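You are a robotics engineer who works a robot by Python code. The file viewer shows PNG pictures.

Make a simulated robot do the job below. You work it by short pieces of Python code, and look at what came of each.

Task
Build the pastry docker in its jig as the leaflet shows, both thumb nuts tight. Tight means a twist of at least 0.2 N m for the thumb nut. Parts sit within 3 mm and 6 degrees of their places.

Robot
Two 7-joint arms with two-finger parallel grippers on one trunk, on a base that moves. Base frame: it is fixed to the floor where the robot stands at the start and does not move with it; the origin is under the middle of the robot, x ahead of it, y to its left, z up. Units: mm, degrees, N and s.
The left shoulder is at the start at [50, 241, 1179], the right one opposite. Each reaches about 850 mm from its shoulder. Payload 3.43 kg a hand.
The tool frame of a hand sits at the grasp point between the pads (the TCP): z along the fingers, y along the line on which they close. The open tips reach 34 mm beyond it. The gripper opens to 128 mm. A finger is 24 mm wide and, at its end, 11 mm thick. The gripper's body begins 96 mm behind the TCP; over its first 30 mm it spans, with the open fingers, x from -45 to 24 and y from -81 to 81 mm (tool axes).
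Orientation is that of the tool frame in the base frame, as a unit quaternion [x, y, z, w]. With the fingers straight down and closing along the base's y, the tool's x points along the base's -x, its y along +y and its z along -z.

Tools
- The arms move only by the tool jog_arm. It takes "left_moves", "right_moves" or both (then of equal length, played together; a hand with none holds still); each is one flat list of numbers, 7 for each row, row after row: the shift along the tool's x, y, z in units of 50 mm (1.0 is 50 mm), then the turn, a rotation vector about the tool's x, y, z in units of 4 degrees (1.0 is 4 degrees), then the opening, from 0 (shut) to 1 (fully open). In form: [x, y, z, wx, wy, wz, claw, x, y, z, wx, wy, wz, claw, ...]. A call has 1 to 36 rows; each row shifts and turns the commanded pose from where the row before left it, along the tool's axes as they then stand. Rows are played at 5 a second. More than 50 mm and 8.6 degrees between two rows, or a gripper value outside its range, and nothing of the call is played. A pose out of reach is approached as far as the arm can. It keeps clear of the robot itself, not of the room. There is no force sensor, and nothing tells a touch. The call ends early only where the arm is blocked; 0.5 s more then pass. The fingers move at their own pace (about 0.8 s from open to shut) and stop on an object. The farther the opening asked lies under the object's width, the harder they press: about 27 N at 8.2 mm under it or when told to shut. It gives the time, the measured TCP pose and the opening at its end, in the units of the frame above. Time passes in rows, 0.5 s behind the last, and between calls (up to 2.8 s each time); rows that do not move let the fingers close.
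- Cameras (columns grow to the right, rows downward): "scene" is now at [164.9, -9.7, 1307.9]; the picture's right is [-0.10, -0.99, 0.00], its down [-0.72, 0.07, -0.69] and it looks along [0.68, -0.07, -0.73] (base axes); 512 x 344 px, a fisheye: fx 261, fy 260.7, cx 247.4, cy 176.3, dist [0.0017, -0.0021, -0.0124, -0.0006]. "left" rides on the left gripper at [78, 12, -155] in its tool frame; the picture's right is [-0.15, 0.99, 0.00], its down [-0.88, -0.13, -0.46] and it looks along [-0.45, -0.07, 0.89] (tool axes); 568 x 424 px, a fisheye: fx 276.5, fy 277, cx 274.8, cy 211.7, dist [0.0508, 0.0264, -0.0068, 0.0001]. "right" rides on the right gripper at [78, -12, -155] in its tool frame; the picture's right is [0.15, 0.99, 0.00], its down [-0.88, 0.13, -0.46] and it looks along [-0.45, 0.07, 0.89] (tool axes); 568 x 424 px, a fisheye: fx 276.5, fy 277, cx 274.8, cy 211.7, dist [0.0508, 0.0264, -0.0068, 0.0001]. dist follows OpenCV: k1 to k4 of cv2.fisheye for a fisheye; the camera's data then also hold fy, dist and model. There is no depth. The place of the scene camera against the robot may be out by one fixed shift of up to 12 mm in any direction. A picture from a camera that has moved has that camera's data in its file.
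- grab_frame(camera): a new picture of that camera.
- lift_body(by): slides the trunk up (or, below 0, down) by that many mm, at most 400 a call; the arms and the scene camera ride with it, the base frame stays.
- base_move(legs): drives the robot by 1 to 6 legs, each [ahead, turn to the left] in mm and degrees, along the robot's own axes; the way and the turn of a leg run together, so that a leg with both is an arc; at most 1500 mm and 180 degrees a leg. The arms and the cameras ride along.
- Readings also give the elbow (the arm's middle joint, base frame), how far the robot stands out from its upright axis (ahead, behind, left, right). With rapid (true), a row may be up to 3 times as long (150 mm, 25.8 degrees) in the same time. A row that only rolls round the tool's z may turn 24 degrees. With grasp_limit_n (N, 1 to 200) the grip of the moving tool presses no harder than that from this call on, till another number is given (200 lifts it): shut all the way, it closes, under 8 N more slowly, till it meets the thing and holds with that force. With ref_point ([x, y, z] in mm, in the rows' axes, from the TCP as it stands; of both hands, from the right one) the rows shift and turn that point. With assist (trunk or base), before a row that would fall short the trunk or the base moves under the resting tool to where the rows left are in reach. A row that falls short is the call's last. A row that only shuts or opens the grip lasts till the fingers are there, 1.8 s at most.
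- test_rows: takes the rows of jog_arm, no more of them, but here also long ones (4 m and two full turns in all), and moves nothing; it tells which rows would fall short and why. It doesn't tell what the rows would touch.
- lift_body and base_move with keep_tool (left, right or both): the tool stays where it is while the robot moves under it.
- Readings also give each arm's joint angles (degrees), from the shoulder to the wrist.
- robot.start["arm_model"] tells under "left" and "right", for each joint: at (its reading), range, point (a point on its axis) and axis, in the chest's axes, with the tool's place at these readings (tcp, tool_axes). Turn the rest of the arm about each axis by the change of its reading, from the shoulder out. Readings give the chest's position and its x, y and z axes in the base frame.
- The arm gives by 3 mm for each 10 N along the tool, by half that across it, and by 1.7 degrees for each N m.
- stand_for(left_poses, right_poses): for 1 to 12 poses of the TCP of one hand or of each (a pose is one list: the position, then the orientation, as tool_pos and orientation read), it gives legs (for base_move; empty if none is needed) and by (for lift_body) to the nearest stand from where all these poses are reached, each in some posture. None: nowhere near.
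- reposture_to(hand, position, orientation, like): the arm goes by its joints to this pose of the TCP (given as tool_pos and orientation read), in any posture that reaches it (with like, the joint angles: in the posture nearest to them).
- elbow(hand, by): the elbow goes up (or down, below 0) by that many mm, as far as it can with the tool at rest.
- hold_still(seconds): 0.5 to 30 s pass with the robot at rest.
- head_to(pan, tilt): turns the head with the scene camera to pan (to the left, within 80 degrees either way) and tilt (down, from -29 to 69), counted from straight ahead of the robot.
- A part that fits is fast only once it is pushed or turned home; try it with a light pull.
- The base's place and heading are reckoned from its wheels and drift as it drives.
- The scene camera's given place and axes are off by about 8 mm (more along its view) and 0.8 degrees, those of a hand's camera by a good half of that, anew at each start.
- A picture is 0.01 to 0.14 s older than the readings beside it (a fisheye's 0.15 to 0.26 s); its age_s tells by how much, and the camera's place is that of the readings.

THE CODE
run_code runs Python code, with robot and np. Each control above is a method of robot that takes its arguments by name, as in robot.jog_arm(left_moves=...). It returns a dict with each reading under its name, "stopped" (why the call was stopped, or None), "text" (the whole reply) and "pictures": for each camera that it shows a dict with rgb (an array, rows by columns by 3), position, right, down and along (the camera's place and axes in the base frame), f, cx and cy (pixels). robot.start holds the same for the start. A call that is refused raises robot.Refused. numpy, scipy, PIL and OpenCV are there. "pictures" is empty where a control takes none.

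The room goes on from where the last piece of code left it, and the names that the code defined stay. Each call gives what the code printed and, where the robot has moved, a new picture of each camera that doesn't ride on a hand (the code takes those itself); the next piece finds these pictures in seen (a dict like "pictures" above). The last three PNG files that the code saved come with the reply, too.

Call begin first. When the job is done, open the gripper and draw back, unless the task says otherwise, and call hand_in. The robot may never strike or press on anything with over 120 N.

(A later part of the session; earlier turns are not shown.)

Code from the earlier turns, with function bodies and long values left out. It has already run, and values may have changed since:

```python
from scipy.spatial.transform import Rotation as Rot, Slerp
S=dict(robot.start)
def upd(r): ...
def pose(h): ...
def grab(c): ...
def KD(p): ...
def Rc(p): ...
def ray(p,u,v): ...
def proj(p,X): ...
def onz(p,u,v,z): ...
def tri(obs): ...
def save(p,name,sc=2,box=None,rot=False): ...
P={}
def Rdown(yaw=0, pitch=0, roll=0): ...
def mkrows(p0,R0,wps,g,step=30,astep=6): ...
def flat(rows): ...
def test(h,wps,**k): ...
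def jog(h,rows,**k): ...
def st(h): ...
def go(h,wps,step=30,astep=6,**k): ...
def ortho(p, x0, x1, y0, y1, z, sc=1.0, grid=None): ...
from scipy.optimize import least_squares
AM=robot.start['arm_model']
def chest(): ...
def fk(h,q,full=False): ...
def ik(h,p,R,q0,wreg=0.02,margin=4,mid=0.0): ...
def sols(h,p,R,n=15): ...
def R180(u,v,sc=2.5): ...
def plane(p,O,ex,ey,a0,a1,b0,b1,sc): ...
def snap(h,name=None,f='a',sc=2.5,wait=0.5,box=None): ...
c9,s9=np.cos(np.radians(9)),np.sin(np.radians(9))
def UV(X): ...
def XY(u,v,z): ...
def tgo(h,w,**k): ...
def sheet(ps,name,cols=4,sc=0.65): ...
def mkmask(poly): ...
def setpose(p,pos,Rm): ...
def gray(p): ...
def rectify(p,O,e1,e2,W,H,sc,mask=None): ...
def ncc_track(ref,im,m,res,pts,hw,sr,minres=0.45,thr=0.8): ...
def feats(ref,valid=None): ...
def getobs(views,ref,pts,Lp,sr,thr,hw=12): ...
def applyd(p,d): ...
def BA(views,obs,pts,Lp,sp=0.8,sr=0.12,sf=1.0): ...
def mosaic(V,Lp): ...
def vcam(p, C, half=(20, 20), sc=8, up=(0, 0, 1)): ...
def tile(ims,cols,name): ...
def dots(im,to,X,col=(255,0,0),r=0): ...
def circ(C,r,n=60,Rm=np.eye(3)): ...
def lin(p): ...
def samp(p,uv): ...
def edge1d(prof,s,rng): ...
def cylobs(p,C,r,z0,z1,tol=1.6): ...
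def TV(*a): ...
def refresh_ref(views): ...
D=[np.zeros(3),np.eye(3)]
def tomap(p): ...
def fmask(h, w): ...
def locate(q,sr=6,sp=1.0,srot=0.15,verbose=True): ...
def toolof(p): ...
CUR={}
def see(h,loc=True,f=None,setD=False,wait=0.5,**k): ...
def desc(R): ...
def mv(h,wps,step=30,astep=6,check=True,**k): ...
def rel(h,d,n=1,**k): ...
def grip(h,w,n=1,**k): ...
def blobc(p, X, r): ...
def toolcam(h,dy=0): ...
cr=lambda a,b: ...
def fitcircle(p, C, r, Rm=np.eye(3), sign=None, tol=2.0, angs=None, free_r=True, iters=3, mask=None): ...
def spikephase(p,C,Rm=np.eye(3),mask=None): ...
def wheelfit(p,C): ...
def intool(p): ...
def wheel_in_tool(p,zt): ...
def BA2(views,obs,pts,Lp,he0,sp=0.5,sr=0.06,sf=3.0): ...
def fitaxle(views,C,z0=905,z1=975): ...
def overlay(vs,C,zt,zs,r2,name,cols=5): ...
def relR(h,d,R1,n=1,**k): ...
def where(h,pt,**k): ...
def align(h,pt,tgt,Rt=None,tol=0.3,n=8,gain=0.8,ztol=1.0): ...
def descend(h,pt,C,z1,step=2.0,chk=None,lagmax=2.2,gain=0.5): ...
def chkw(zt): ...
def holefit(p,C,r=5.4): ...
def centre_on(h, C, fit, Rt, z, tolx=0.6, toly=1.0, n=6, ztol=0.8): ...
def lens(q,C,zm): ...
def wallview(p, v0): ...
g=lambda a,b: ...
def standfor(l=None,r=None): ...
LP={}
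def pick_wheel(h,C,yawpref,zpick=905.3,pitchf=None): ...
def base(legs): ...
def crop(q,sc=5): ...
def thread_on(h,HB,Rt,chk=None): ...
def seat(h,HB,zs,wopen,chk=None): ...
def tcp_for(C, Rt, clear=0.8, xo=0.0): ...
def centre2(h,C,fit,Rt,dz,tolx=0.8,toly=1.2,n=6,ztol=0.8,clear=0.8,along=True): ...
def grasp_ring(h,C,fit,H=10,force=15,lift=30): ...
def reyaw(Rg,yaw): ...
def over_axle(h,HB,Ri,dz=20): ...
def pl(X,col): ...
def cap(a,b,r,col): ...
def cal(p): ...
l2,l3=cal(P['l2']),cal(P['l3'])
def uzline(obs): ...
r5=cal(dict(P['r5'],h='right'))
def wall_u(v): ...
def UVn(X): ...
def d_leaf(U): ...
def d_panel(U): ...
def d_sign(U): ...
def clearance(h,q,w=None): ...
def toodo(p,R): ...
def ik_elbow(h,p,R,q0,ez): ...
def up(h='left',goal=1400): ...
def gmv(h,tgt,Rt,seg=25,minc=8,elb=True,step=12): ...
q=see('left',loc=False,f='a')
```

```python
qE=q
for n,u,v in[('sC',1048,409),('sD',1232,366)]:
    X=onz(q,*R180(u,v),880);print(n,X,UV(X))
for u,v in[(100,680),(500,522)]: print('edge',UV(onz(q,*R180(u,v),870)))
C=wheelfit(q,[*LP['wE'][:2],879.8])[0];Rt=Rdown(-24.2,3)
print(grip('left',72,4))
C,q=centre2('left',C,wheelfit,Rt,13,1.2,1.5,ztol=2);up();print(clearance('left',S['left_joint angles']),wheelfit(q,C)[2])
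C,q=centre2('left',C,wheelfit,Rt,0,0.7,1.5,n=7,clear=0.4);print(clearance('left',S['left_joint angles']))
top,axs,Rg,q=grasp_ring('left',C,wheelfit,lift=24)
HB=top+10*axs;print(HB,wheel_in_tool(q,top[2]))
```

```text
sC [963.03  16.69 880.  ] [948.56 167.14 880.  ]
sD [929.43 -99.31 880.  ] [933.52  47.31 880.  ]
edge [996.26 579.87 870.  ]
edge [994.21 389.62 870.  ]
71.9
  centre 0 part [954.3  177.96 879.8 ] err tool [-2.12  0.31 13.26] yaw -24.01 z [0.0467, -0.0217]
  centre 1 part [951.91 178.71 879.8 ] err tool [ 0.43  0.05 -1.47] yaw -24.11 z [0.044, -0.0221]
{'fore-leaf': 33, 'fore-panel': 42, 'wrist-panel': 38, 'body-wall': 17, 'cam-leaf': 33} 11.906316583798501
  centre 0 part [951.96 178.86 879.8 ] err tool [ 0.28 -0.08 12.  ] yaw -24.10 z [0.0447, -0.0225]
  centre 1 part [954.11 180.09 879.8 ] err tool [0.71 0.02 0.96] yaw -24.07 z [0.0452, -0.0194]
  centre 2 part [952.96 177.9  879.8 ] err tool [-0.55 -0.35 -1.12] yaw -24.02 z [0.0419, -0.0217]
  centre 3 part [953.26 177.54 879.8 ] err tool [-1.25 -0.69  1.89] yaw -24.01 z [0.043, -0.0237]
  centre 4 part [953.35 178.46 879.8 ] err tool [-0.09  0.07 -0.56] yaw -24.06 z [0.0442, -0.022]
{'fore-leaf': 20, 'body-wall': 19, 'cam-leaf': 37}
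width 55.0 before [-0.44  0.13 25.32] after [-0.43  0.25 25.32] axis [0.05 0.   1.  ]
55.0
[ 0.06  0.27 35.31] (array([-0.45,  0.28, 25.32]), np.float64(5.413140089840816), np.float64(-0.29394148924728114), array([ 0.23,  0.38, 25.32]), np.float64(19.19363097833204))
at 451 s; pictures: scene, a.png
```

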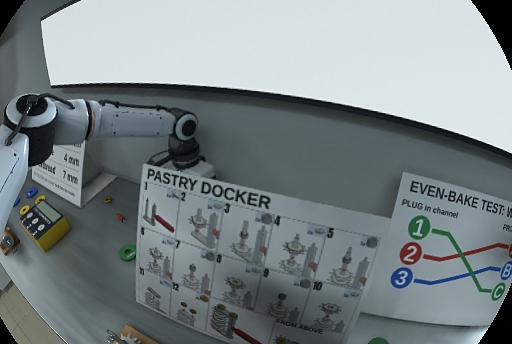

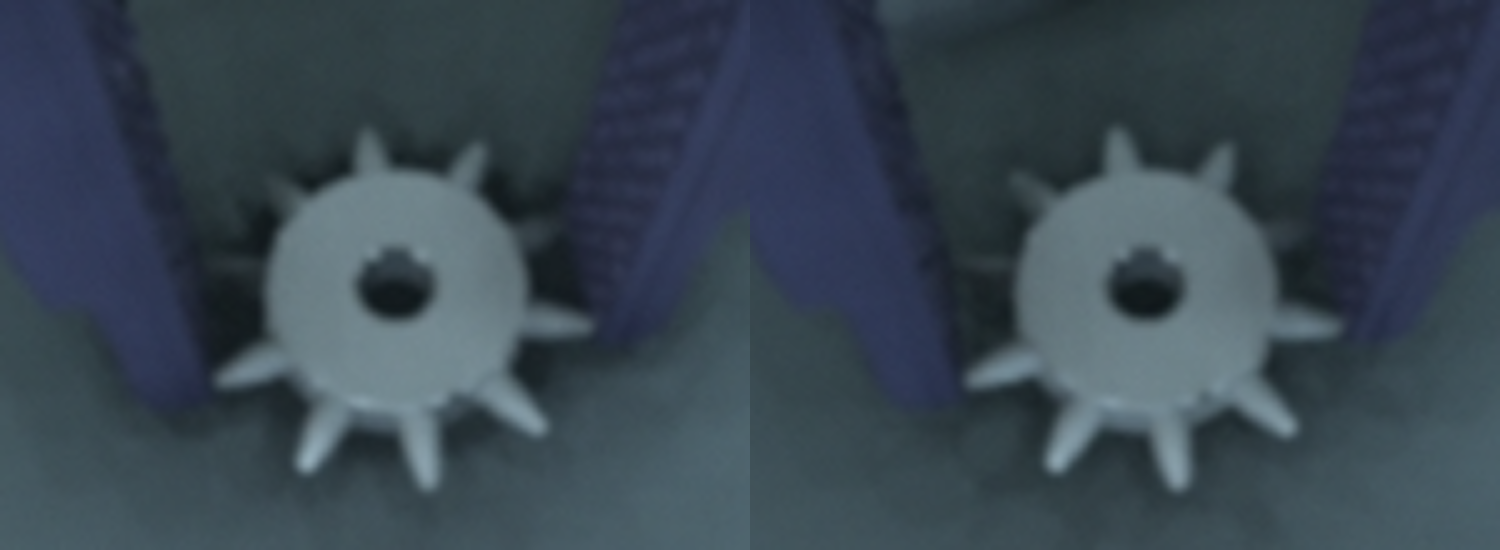

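```python
def baseu(): 
    b=S['robot x, y, heading'];return UV(D[1]@[b[0],b[1],0]+D[0])[0]
def exit_left(Rg):
    gmv('left',XY(905,480,932),Rg,seg=40)
    gmv('left',XY(860,500,1000),Rg,elb=False,seg=45,step=20)
    mv('left',[(XY(700,490,1060),reyaw(Rg,-50))])
    base([[float(round(202-baseu())),0]]);see('left',loc=False)
exit_left(Rg)
Ri=reyaw(Rg,-101)
mv('left',[(over_axle('left',HB,Ri,25),Ri)]);st('left')
lag=thread_on('left',HB,Ri,chkw(top[2]))
```

```text
[911. 364. 930.] elb 1294.9 -> 1280.2 chest 1225.9 {'body-wall': 21}
   [909. 403. 931.] elb 1290.6 -> 1270.1 chest 1227.9 {'body-wall': 24}
   [907. 441. 931.] elb 1287.8 -> 1271.1 chest 1225.8 {'body-wall': 28}
   [905. 480. 932.] elb 1271.1 -> 1255.1 chest 1229.8 {}
   [882. 490. 966.] elb 1255.1 -> 1265.7 chest 1231.3 {}
   [ 860.  500. 1000.] elb 1265.7 -> 1270.5 chest 1231.5 {}
base [201.9, -30.4, -9.4] [202.69   2.36   0.  ] 1230.9
left pos [ 575.8  191.5 1051.5] x [0.19, 0.98, -0.054] z [-0.014, -0.053, -0.999] w 55.0 q [117.7, 72.8, -107.8, 130.4, 103.6, -89.1, -35.3] elb [436.8, 470.5, 1274.7] t 467.9
locate n 38 err 0.05 tip shift [-1.44 -1.19 -0.44] sd [0.1  0.13 0.12] rot [-0.03  0.07 -0.03]
D [-2.78 -1.51 -0.48] 0.3
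  align 0 err [ -0.74   0.93 -20.32] ang 0.37 n 38
  align 1 err [ 0.62 -1.01 -0.14] ang 0.34 n 30
  align 2 err [ 0.33  0.11 -0.14] ang 0.36 n 31
  align 0 err [  0.41   0.02 -15.12] ang 0.36 n 30
  align 1 err [ 0.24 -0.07 -0.17] ang 0.35 n 26
  cmd 979.3 at [ -0.23   0.01 979.67] n 26 (array([-0.15,  0.33]), np.float64(-0.8)) 55.0
  cmd 976.9 at [ -0.27   0.01 976.69] n 25 (array([-0.49,  0.37]), np.float64(-0.6)) 55.0
  cmd 974.5 at [ -0.34   0.04 974.73] n 26 (array([-0.6 ,  0.47]), np.float64(-0.7)) 55.0
  cmd 972.1 at [  0.58   0.18 971.48] n 25 (array([-0.63,  0.35]), np.float64(-1.0)) 55.0
  cmd 971.5 at [  0.57   0.1  970.53] n 25 (array([-0.32,  0.37]), np.float64(-1.0)) 55.0
at 478 s; pictures: scene, a.png
```

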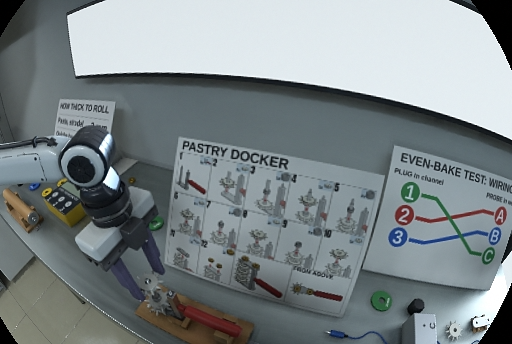

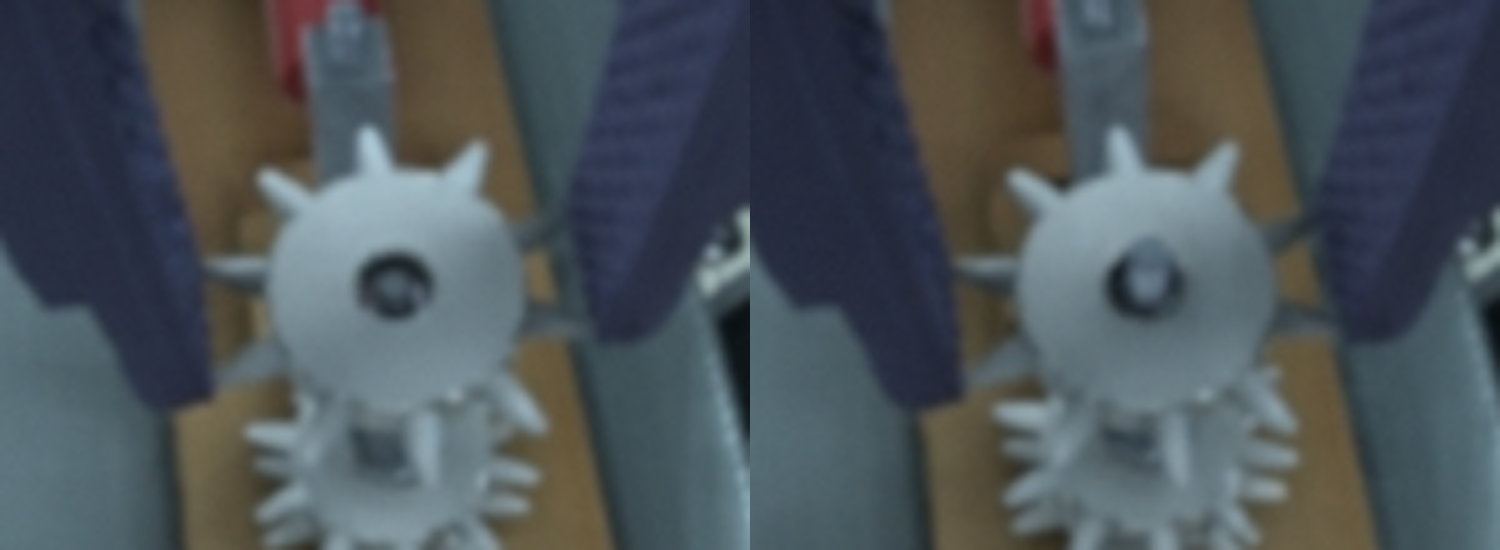

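```python
D[0][2]=0
z,q=seat('left',HB,925,72)
assert abs(z-925)<2.5
def enter_left(Rt,u=905):
    mv('left',[(XY(620,480,1060),Rdown(-30,5))]);print(grip('left',30,4))
    base([[float(round(318-baseu())),0]]);see('left',loc=False)
    mv('left',[(XY(860,500,1000),Rt)]);see('left',loc=False)
    gmv('left',XY(u,480,932),Rt,elb=False,seg=45,step=20);see('left',loc=False)
Rt=Rdown(-11,12)
enter_left(Rt,915)
C=np.array([*LP['sC'][:2],879.8]);T=tcp_for(C,Rt)
gmv('left',XY(930,300,932),Rt,seg=40);see('left',loc=False)
gmv('left',T+[-5,0,24],Rt,seg=35)
q=see('left',loc=False,f='a');print(holefit(q,C))
```

```text
cmd 958.5 at [  0.57  -0.04 959.04] n 23  55.0
  cmd 946.5 at [ -0.24  -0.35 947.18] n 22  55.0
  cmd 934.5 at [ -0.15   0.12 935.2 ] n 21  55.0
  cmd 929.5 at [ -0.24   0.12 930.11] n 19  55.0
  cmd 928.6 at [ -0.18   0.09 929.09] n 18  55.0
  cmd 927.1 at [ -0.15   0.1  927.36] n 18  55.0
  cmd 925.6 at [ -0.13   0.15 925.95] n 18  55.0
  cmd 924.1 at [ -0.14   0.13 925.85] n 18  55.0
LAG
stopped at 925.8508621746169
72.2
locate n 32 err 0.06 tip shift [ 0.83 -0.76  0.65] sd [0.09 0.15 0.13] rot [-0.07  0.06  0.07]
30.1
base [319.0, -52.0, -9.4] [320.7   -1.71   0.  ] 1227.7
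   [888. 490. 967.] elb 1244.7 -> 1239.8 chest 1230.5 {}
   [915. 480. 932.] elb 1239.8 -> 1224.1 chest 1230.5 {}
   [916. 445. 932.] elb 1275.5 -> 1278.6 chest 1227.3 {}
   [919. 409. 932.] elb 1282.9 -> 1282.2 chest 1225.5 {}
   [923. 372. 932.] elb 1291.2 -> 1287.1 chest 1228.1 {}
   [926. 336. 932.] elb 1296.1 -> 1287.4 chest 1227.9 {'fore-leaf': 29, 'cam-leaf': 19}
   [930. 300. 932.] elb 1305.1 -> 1295.3 chest 1223.9 {'cam-leaf': 22}
   [933. 267. 931.] elb 1306.5 -> 1303.0 chest 1229.2 {'body-wall': 28, 'cam-leaf': 23}
   [934. 234. 931.] elb 1313.4 -> 1304.2 chest 1230.3 {'body-wall': 26, 'cam-leaf': 24}
   [935. 201. 931.] elb 1316.8 -> 1310.7 chest 1226.8 {'body-wall': 27, 'cam-leaf': 22}
   [936. 168. 931.] elb 1310.7 -> 1297.3 chest 1227.0 {'body-wall': 24, 'cam-leaf': 23, 'fing-wall': 28}
(array([962.82,  18.94, 879.8 ]), np.float64(5.83689229655603), np.float64(0.16554812038262462))
at 523 s; pictures: scene, b.png, a.png
```

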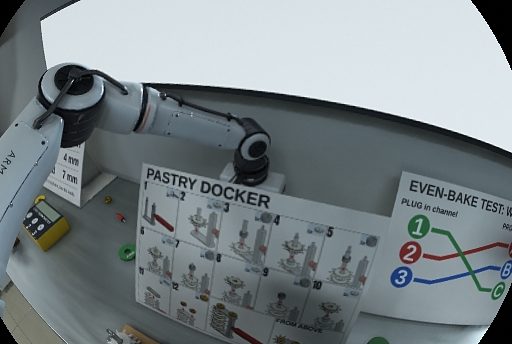

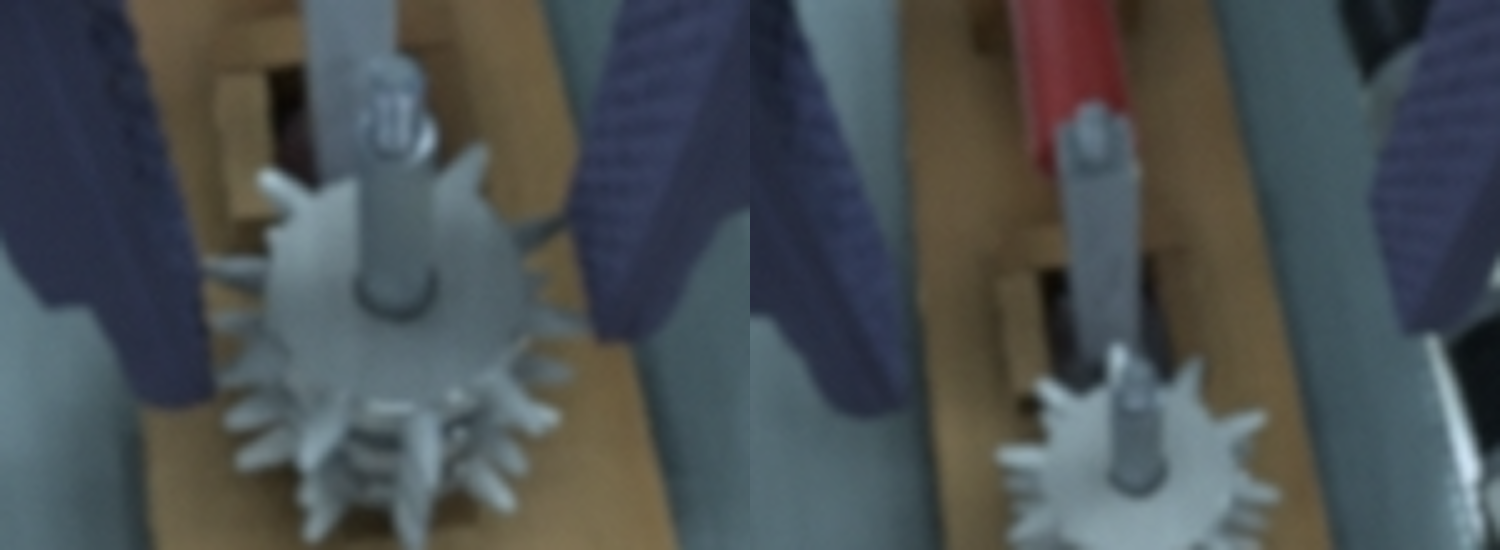

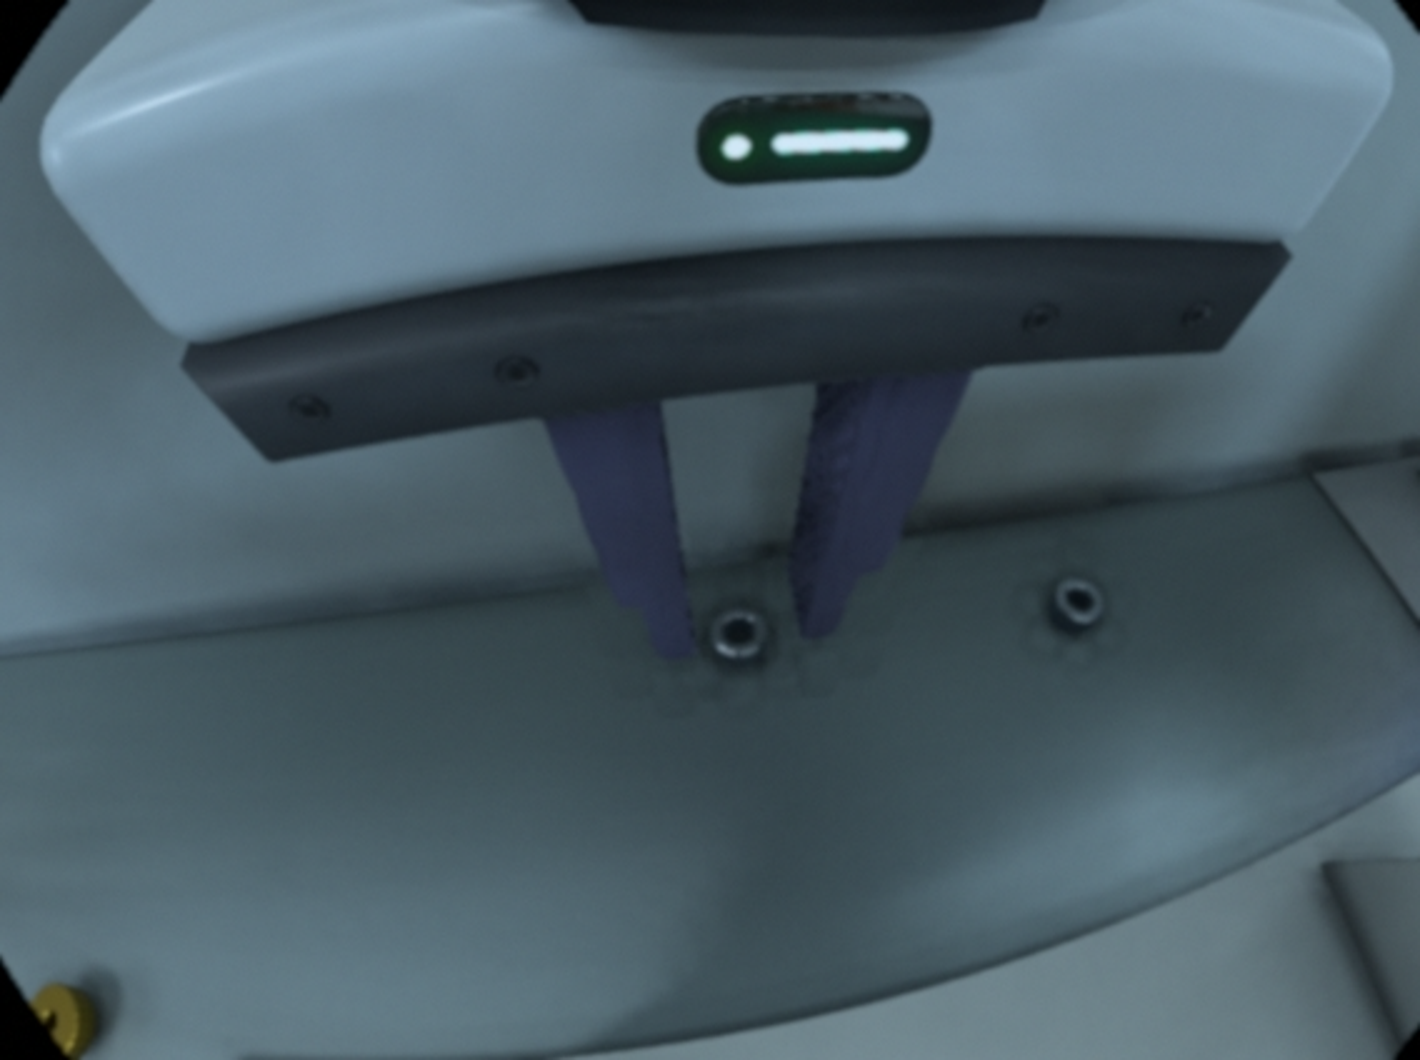

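```python
for u,v in[(300,620),(1000,527),(1250,485)]: print('edge',UV(onz(q,*R180(u,v),870)))
X=onz(q,*R180(1080,600),880);print('sD',X,UV(X));LP['sD']=X
C=holefit(q,C)[0];up()
C,q=centre2('left',C,holefit,Rt,12,1.5,1.5,ztol=2);up();print(clearance('left',S['left_joint angles']))
C,q=centre2('left',C,holefit,Rt,0,1.0,1.5,clear=0.5);print(clearance('left',S['left_joint angles']))
top,axs,Rg,q=grasp_ring('left',C,holefit,lift=22)
HB=top+10*axs;print(HB)
```

```text
edge [990.62 337.74 870.  ]
edge [978.62  57.75 870.  ]
edge [974.87 -80.14 870.  ]
sD [929.72 -98.13 880.  ] [933.62  48.52 880.  ]
  centre 0 part [962.77  18.72 879.8 ] err tool [-0.21  1.2  14.09] yaw -10.91 z [0.2089, -0.0392]
  centre 1 part [962.31  17.57 879.8 ] err tool [-0.72  1.   -0.87] yaw -10.96 z [0.2076, -0.0398]
{'fore-leaf': 33, 'wrist-wall': 37, 'body-wall': 20, 'cam-leaf': 33, 'fing-wall': 25}
  centre 0 part [961.41  17.78 879.8 ] err tool [ 0.29  0.88 11.3 ] yaw -10.95 z [0.2074, -0.0396]
  centre 1 part [962.65  18.37 879.8 ] err tool [-0.55 -0.53  0.62] yaw -10.90 z [0.2074, -0.0388]
{'fore-leaf': 26, 'wrist-wall': 35, 'body-wall': 18, 'cam-leaf': 41, 'fing-wall': 23}
width 16.8 before [-1.79 -0.52 28.43] after [-1.39  2.76 28.48] axis [ 0.21 -0.    0.98]
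16.8
[ 0.52  2.75 38.23]
at 532 s; pictures: scene, a.png
```

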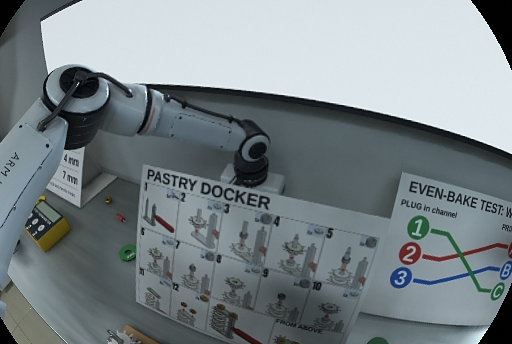

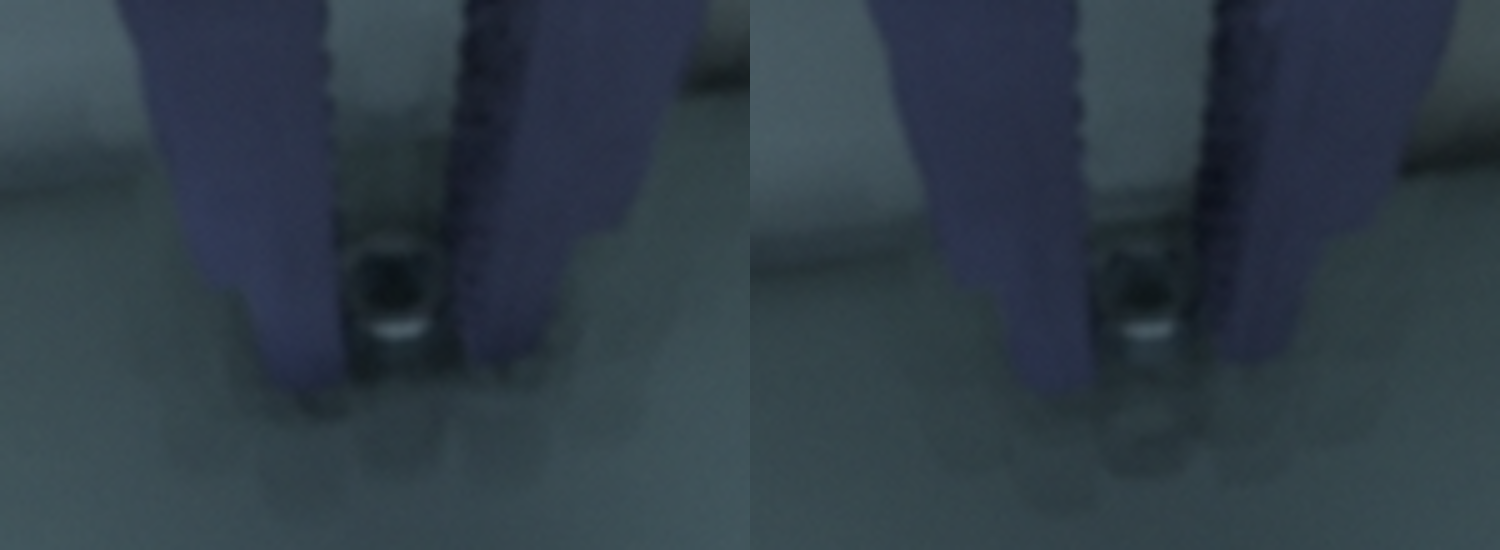

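```python
top=np.array([-1.65,0.35,28.3]);HB=top+10*axs;print(HB)
gmv('left',XY(932,310,930),Rg,seg=36)
exit_left(Rg)
Ri=reyaw(Rg,-101)
mv('left',[(over_axle('left',HB,Ri,25),Ri)]);st('left')
lag=thread_on('left',HB,Ri)
```

```text
[ 0.46  0.34 38.07]
   [939. 204. 929.] elb 1309.7 -> 1304.8 chest 1225.4 {'body-wall': 21, 'cam-leaf': 29, 'fing-wall': 26}
   [937. 239. 929.] elb 1310.5 -> 1303.8 chest 1229.8 {'body-wall': 24, 'cam-leaf': 26, 'fing-wall': 29}
   [934. 275. 930.] elb 1313.8 -> 1303.2 chest 1228.4 {'body-wall': 29, 'cam-leaf': 24}
   [932. 310. 930.] elb 1309.0 -> 1295.4 chest 1227.7 {'cam-leaf': 20}
   [927. 344. 930.] elb 1306.8 -> 1299.0 chest 1227.9 {'cam-leaf': 20}
   [921. 378. 931.] elb 1299.0 -> 1284.2 chest 1228.1 {}
   [916. 412. 931.] elb 1294.5 -> 1279.4 chest 1224.5 {}
   [910. 446. 932.] elb 1292.7 -> 1276.6 chest 1222.0 {}
   [905. 480. 932.] elb 1288.6 -> 1273.8 chest 1225.8 {}
   [882. 490. 966.] elb 1273.8 -> 1266.5 chest 1221.2 {}
   [ 860.  500. 1000.] elb 1266.5 -> 1270.7 chest 1220.7 {}
base [207.4, -30.7, -9.3] [207.12   1.28   0.  ] 1220.5
left pos [ 575.3  197.1 1055. ] x [0.19, 0.959, -0.212] z [-0.04, -0.208, -0.977] w 16.8 q [121.0, 80.5, -109.8, 128.6, 109.1, -86.4, -44.0] elb [407.9, 485.3, 1252.0] t 555.1
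locate n 45 err 0.07 tip shift [-1.83  0.04 -0.19] sd [0.09 0.1  0.12] rot [-0.09  0.16 -0.06]
D [-4.25 -2.59 -0.37] 0.44
  align 0 err [  1.76   0.09 -20.72] ang 0.34 n 45
  align 1 err [ 0.97 -0.64 -0.17] ang 0.36 n 43
  align 2 err [-0.27  0.15 -0.36] ang 0.36 n 42
  align 0 err [ -0.2    0.12 -15.31] ang 0.35 n 42
  align 1 err [ 0.08 -0.9   1.29] ang 0.33 n 34
  align 2 err [-0.16  0.15  0.04] ang 0.34 n 36
  cmd 979.1 at [  1.14   0.07 979.34] n 35  16.8
  cmd 976.7 at [ -0.39  -0.21 977.64] n 34  16.8
  cmd 974.3 at [  0.62   0.   975.57] n 33  16.8
  cmd 971.9 at [ -0.36  -0.2  972.49] n 33  16.8
  cmd 971.5 at [ -0.33  -0.24 972.56] n 33  16.8
at 566 s; pictures: scene, a.png
```

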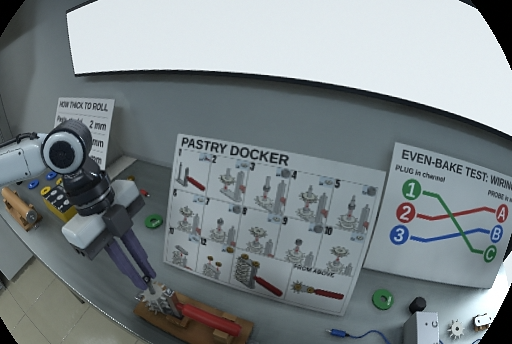

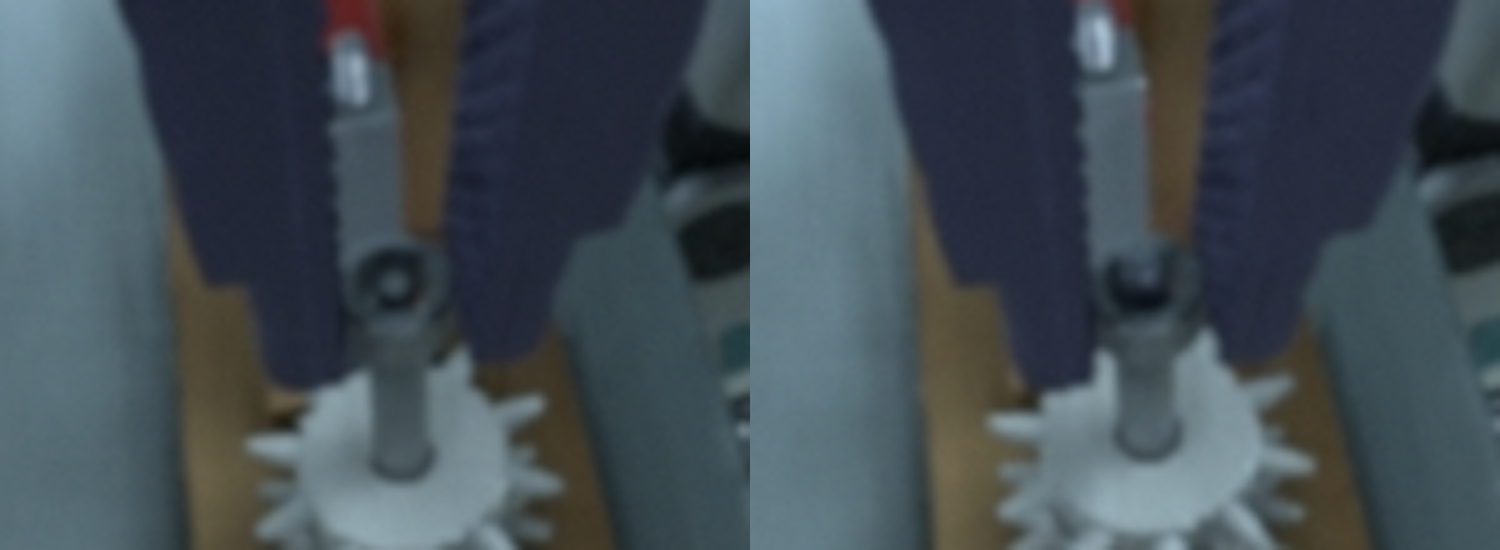

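```python
D[0][2]=0
z,q=seat('left',HB,935.5,30)
assert abs(z-935.5)<2.5
Rt=Rdown(-11,9)
enter_left(Rt,915)
C=np.array([*LP['sD'][:2],879.8]);T=tcp_for(C,Rt)
gmv('left',XY(926,300,930),Rt,seg=40);see('left',loc=False)
gmv('left',T+[-3,0,22],Rt,seg=40)
q=see('left',loc=False,f='a');print(holefit(q,C))
```

```text
cmd 960.6 at [ -0.16  -0.28 959.8 ] n 27  16.8
  cmd 948.6 at [ -0.14   0.31 947.55] n 22  16.8
  cmd 940.0 at [  0.4    0.36 939.58] n 21  16.8
  cmd 938.1 at [ -0.39   0.18 937.89] n 21  16.8
  cmd 936.6 at [ -0.37   0.15 936.81] n 21  16.8
  cmd 935.1 at [ -0.42   0.02 935.51] n 21  16.8
  cmd 933.6 at [ -0.36  -0.08 935.43] n 21  16.8
LAG
stopped at 935.4265212062973
29.5
locate n 43 err 0.05 tip shift [1.11 1.13 0.15] sd [0.08 0.1  0.12] rot [ 0.06  0.11 -0.11]
29.5
base [317.8, -48.0, -9.6] [317.57   1.56   0.  ] 1222.9
   [878. 494. 978.] elb 1254.7 -> 1249.3 chest 1222.0 {}
   [896. 487. 955.] elb 1249.3 -> 1237.1 chest 1222.0 {}
   [915. 480. 932.] elb 1237.1 -> 1223.1 chest 1222.1 {}
   [916. 442. 930.] elb 1268.2 -> 1274.7 chest 1223.5 {}
   [918. 407. 930.] elb 1274.7 -> 1274.8 chest 1223.1 {}
   [921. 371. 930.] elb 1281.8 -> 1280.3 chest 1222.2 {}
   [923. 336. 930.] elb 1289.3 -> 1285.3 chest 1224.2 {'cam-leaf': 20}
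   [926. 300. 930.] elb 1296.9 -> 1288.1 chest 1222.4 {'cam-leaf': 23}
   [928. 266. 929.] elb 1300.3 -> 1293.2 chest 1221.9 {'cam-leaf': 21}
   [928. 230. 929.] elb 1303.2 -> 1294.6 chest 1224.3 {'body-wall': 28, 'cam-leaf': 22}
   [927. 193. 929.] elb 1305.1 -> 1290.5 chest 1223.9 {'body-wall': 28, 'cam-leaf': 20}
   [927. 157. 929.] elb 1309.6 -> 1294.1 chest 1224.6 {'body-wall': 26, 'cam-leaf': 20}
   [927. 121. 929.] elb 1310.9 -> 1295.7 chest 1223.5 {'body-wall': 24, 'cam-leaf': 22}
   [926.  85. 929.] elb 1305.8 -> 1290.3 chest 1224.9 {'body-wall': 25, 'cam-leaf': 20}
   [926.  48. 929.] elb 1296.8 -> 1277.3 chest 1222.9 {'body-wall': 23, 'cam-leaf': 22}
(array([929.35, -99.3 , 879.8 ]), np.float64(4.854656342394778), np.float64(0.11480247319943547))
at 613 s; pictures: scene, b.png, a.png
```

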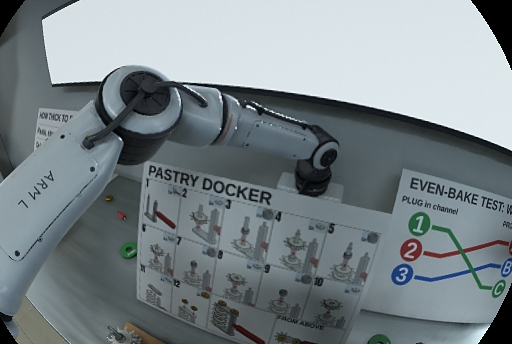

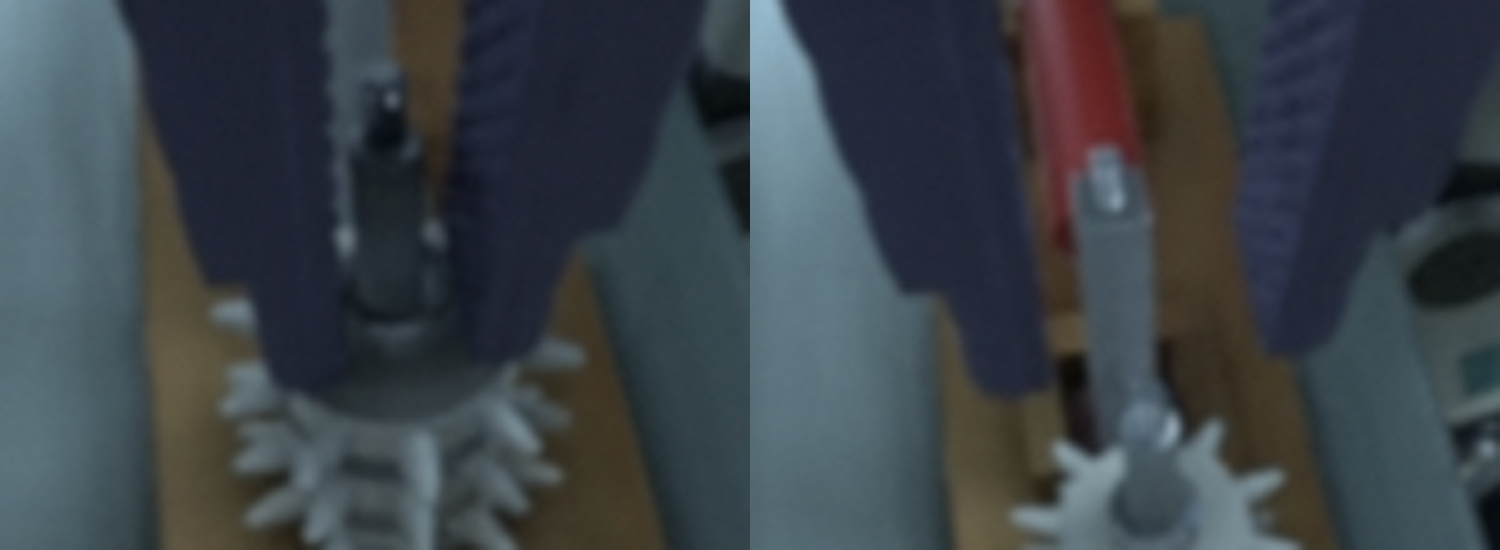

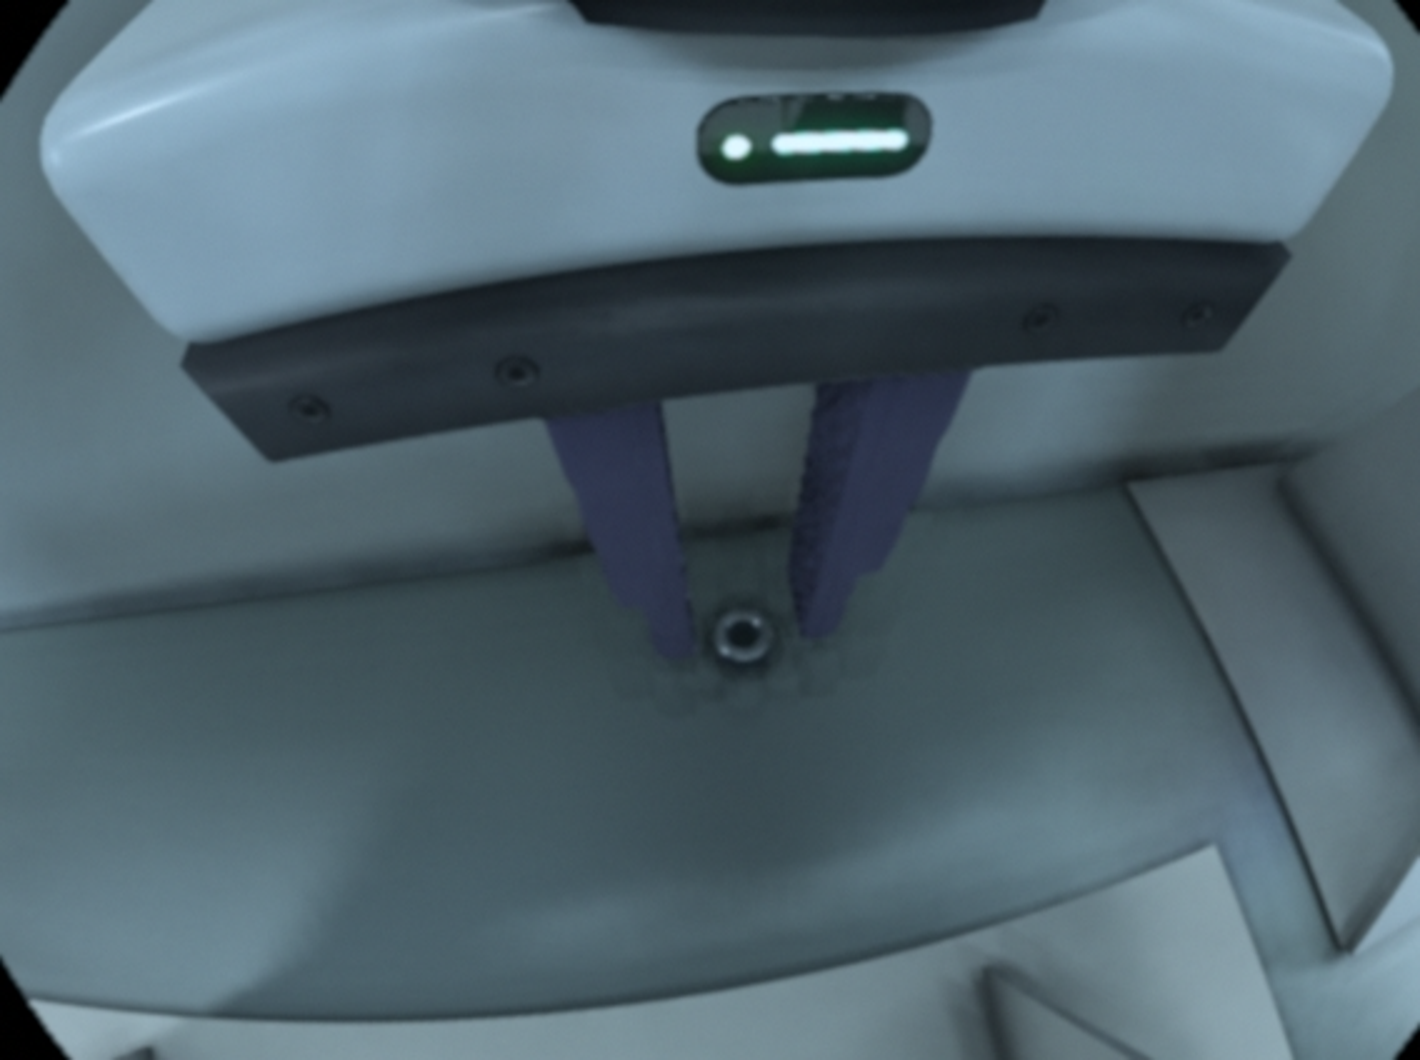

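```python
C=holefit(q,C)[0];up()
C,q=centre2('left',C,holefit,Rt,11,1.5,1.5,ztol=2);up();print(clearance('left',S['left_joint angles']))
C,q=centre2('left',C,holefit,Rt,0,1.0,1.5,clear=0.5);print(clearance('left',S['left_joint angles']))
top,axs,Rg,q=grasp_ring('left',C,holefit,lift=20)
assert 15<S['left_grip_width']<18
top[1]=0.35;HB=top+10*axs;print(HB)
gmv('left',XY(928,310,928),Rg,seg=40)
gmv('left',XY(905,480,932),Rg,seg=45)
gmv('left',XY(860,500,1000),Rg,elb=False,seg=45,step=20)
```

```text
centre 0 part [929.29 -99.55 879.8 ] err tool [ 1.75 -0.03 11.5 ] yaw -10.61 z [0.1528, -0.0281]
  centre 1 part [ 930.47 -100.09  879.8 ] err tool [-1.64  0.61  1.37] yaw -10.62 z [0.1515, -0.0282]
  centre 2 part [930.15 -99.19 879.8 ] err tool [-0.74 -0.4  -0.49] yaw -10.57 z [0.1523, -0.0289]
{'fore-leaf': 29, 'wrist-wall': 38, 'wrist-panel': 43, 'body-wall': 23, 'cam-leaf': 28, 'fing-wall': 35}
  centre 0 part [929.49 -98.94 879.8 ] err tool [-0.04 -0.1  10.79] yaw -10.57 z [0.1522, -0.0288]
  centre 1 part [930.07 -99.74 879.8 ] err tool [-0.99  0.57  0.71] yaw -10.55 z [0.1511, -0.0289]
{'fore-leaf': 21, 'wrist-wall': 36, 'body-wall': 21, 'cam-leaf': 35, 'fing-wall': 34}
width 16.3 before [-1.7   0.38 27.84] after [-0.45  2.32 27.66] axis [0.15 0.   0.99]
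16.3
[ 0.46  0.36 37.63]
   [928.  84. 927.] elb 1291.9 -> 1292.4 chest 1224.3 {'body-wall': 23, 'cam-leaf': 24}
   [928. 122. 927.] elb 1292.4 -> 1287.2 chest 1223.9 {'body-wall': 23, 'cam-leaf': 24}
   [928. 159. 927.] elb 1299.2 -> 1294.3 chest 1224.1 {'body-wall': 25, 'cam-leaf': 25}
   [928. 197. 927.] elb 1302.4 -> 1292.5 chest 1221.0 {'body-wall': 27, 'cam-leaf': 23}
   [928. 235. 928.] elb 1305.8 -> 1288.5 chest 1223.6 {'body-wall': 28, 'cam-leaf': 23}
   [928. 272. 928.] elb 1309.4 -> 1294.3 chest 1225.4 {'body-wall': 28, 'cam-leaf': 24}
   [928. 310. 928.] elb 1305.5 -> 1289.7 chest 1224.0 {'cam-leaf': 24}
   [922. 352. 929.] elb 1299.3 -> 1285.4 chest 1221.9 {'cam-leaf': 26}
   [917. 395. 930.] elb 1290.4 -> 1272.8 chest 1222.7 {}
   [911. 438. 931.] elb 1288.9 -> 1270.8 chest 1222.9 {}
   [905. 480. 932.] elb 1279.7 -> 1261.4 chest 1227.1 {}
   [882. 490. 966.] elb 1261.4 -> 1261.0 chest 1231.6 {}
   [ 860.  500. 1000.] elb 1261.0 -> 1270.2 chest 1223.4 {}
at 645 s; pictures: scene, a.png
```

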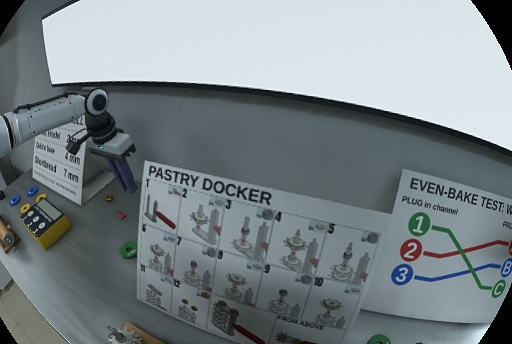

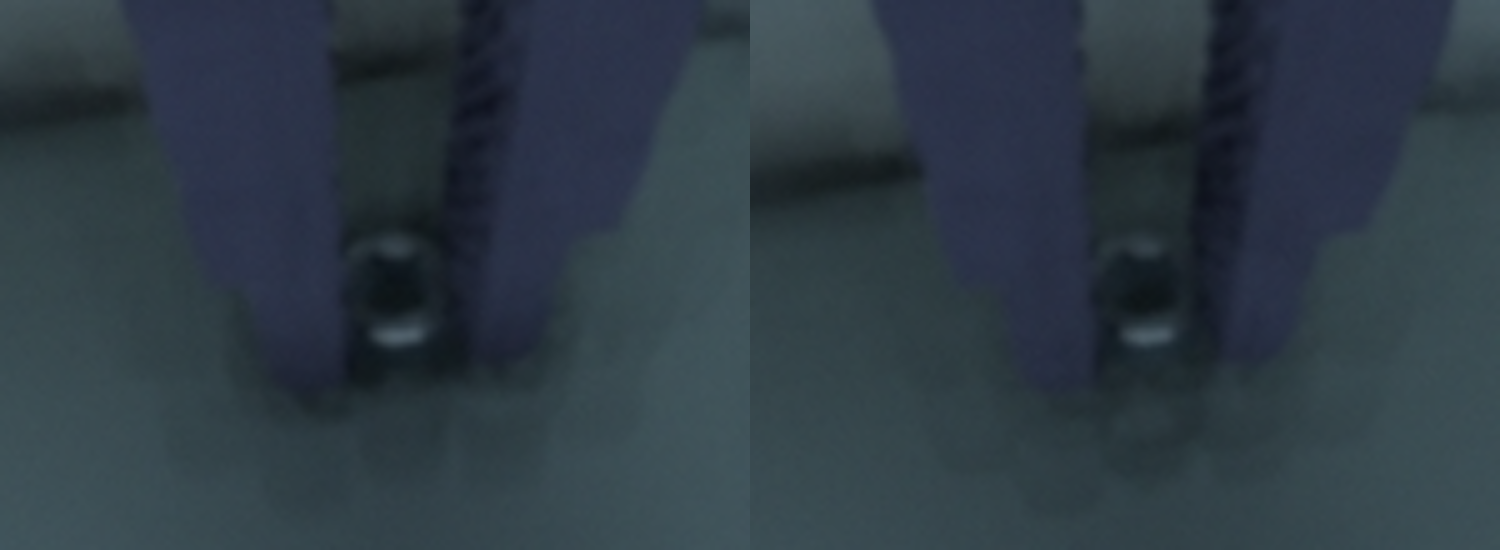

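```python
def setdown(h,HB,Rg,spot,yaw,wopen):
    Ri=reyaw(Rg,yaw);T=np.array([spot[0],spot[1],870.])-Ri.apply(HB)
    mv(h,[(T+[0,0,90],Ri),(T+[0,0,12],Ri)]);q=see(h,loc=False)
    mv(h,[(T+[0,0,3],Ri)],step=5);q=see(h,loc=False);print('above',CUR[h][0]-T)
    rel(h,[0,0,T[2]-CUR[h][0][2]-0.7],n=2);q=see(h,loc=False);print('down',CUR[h][0]-T);a=crop(q)
    grip(h,wopen,4);mv(h,[(CUR[h][0]+[0,0,60],None)],step=15);q=see(h,loc=False);return a,q
SP={'sD':XY(515,420,879.8),'nut1':XY(580,420,879),'nut2':XY(548,478,879)}
a,q=setdown('left',HB,Rg,SP['sD'],-80,30);print(holefit(q,SP['sD']),SP['sD']);save(np.hstack([a,crop(q)]),'b',1)
grip('left',38,3)
C=LP['nut1'].copy();Rt=Rdown(25,20);T=tcp_for(C,Rt)
qq,e=ik_elbow('left',T,Rt,np.array([80,50,-80,40,80,-70,20.]),1190);print(qq,e,clearance('left',qq,38))
mv('left',[(XY(680,480,1020),Rdown(-10,10)),(T-Rt.apply([0,0,110]),Rt)])
gmv('left',T-Rt.apply([0,0,35]),Rt,elb=False,seg=40)
q=see('left',loc=False,f='a')
```

```text
above [ 1.08 -0.11  3.21]
down [-0.9  -0.85 -0.03]
(array([574.78, 335.34, 879.8 ]), np.float64(4.9688473371061646), np.float64(0.11028416019633916)) [574.36 334.27 879.8 ]
[ 78.14  62.79 -90.6   49.22  85.35 -59.4   23.05] 1.3655746552866107e-05 {}
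   [852. 626. 975.] elb 1244.2 -> 1235.4 chest 1229.5 {}
   [862. 633. 940.] elb 1235.4 -> 1221.1 chest 1229.5 {}
at 663 s; pictures: scene, b.png, a.png
```

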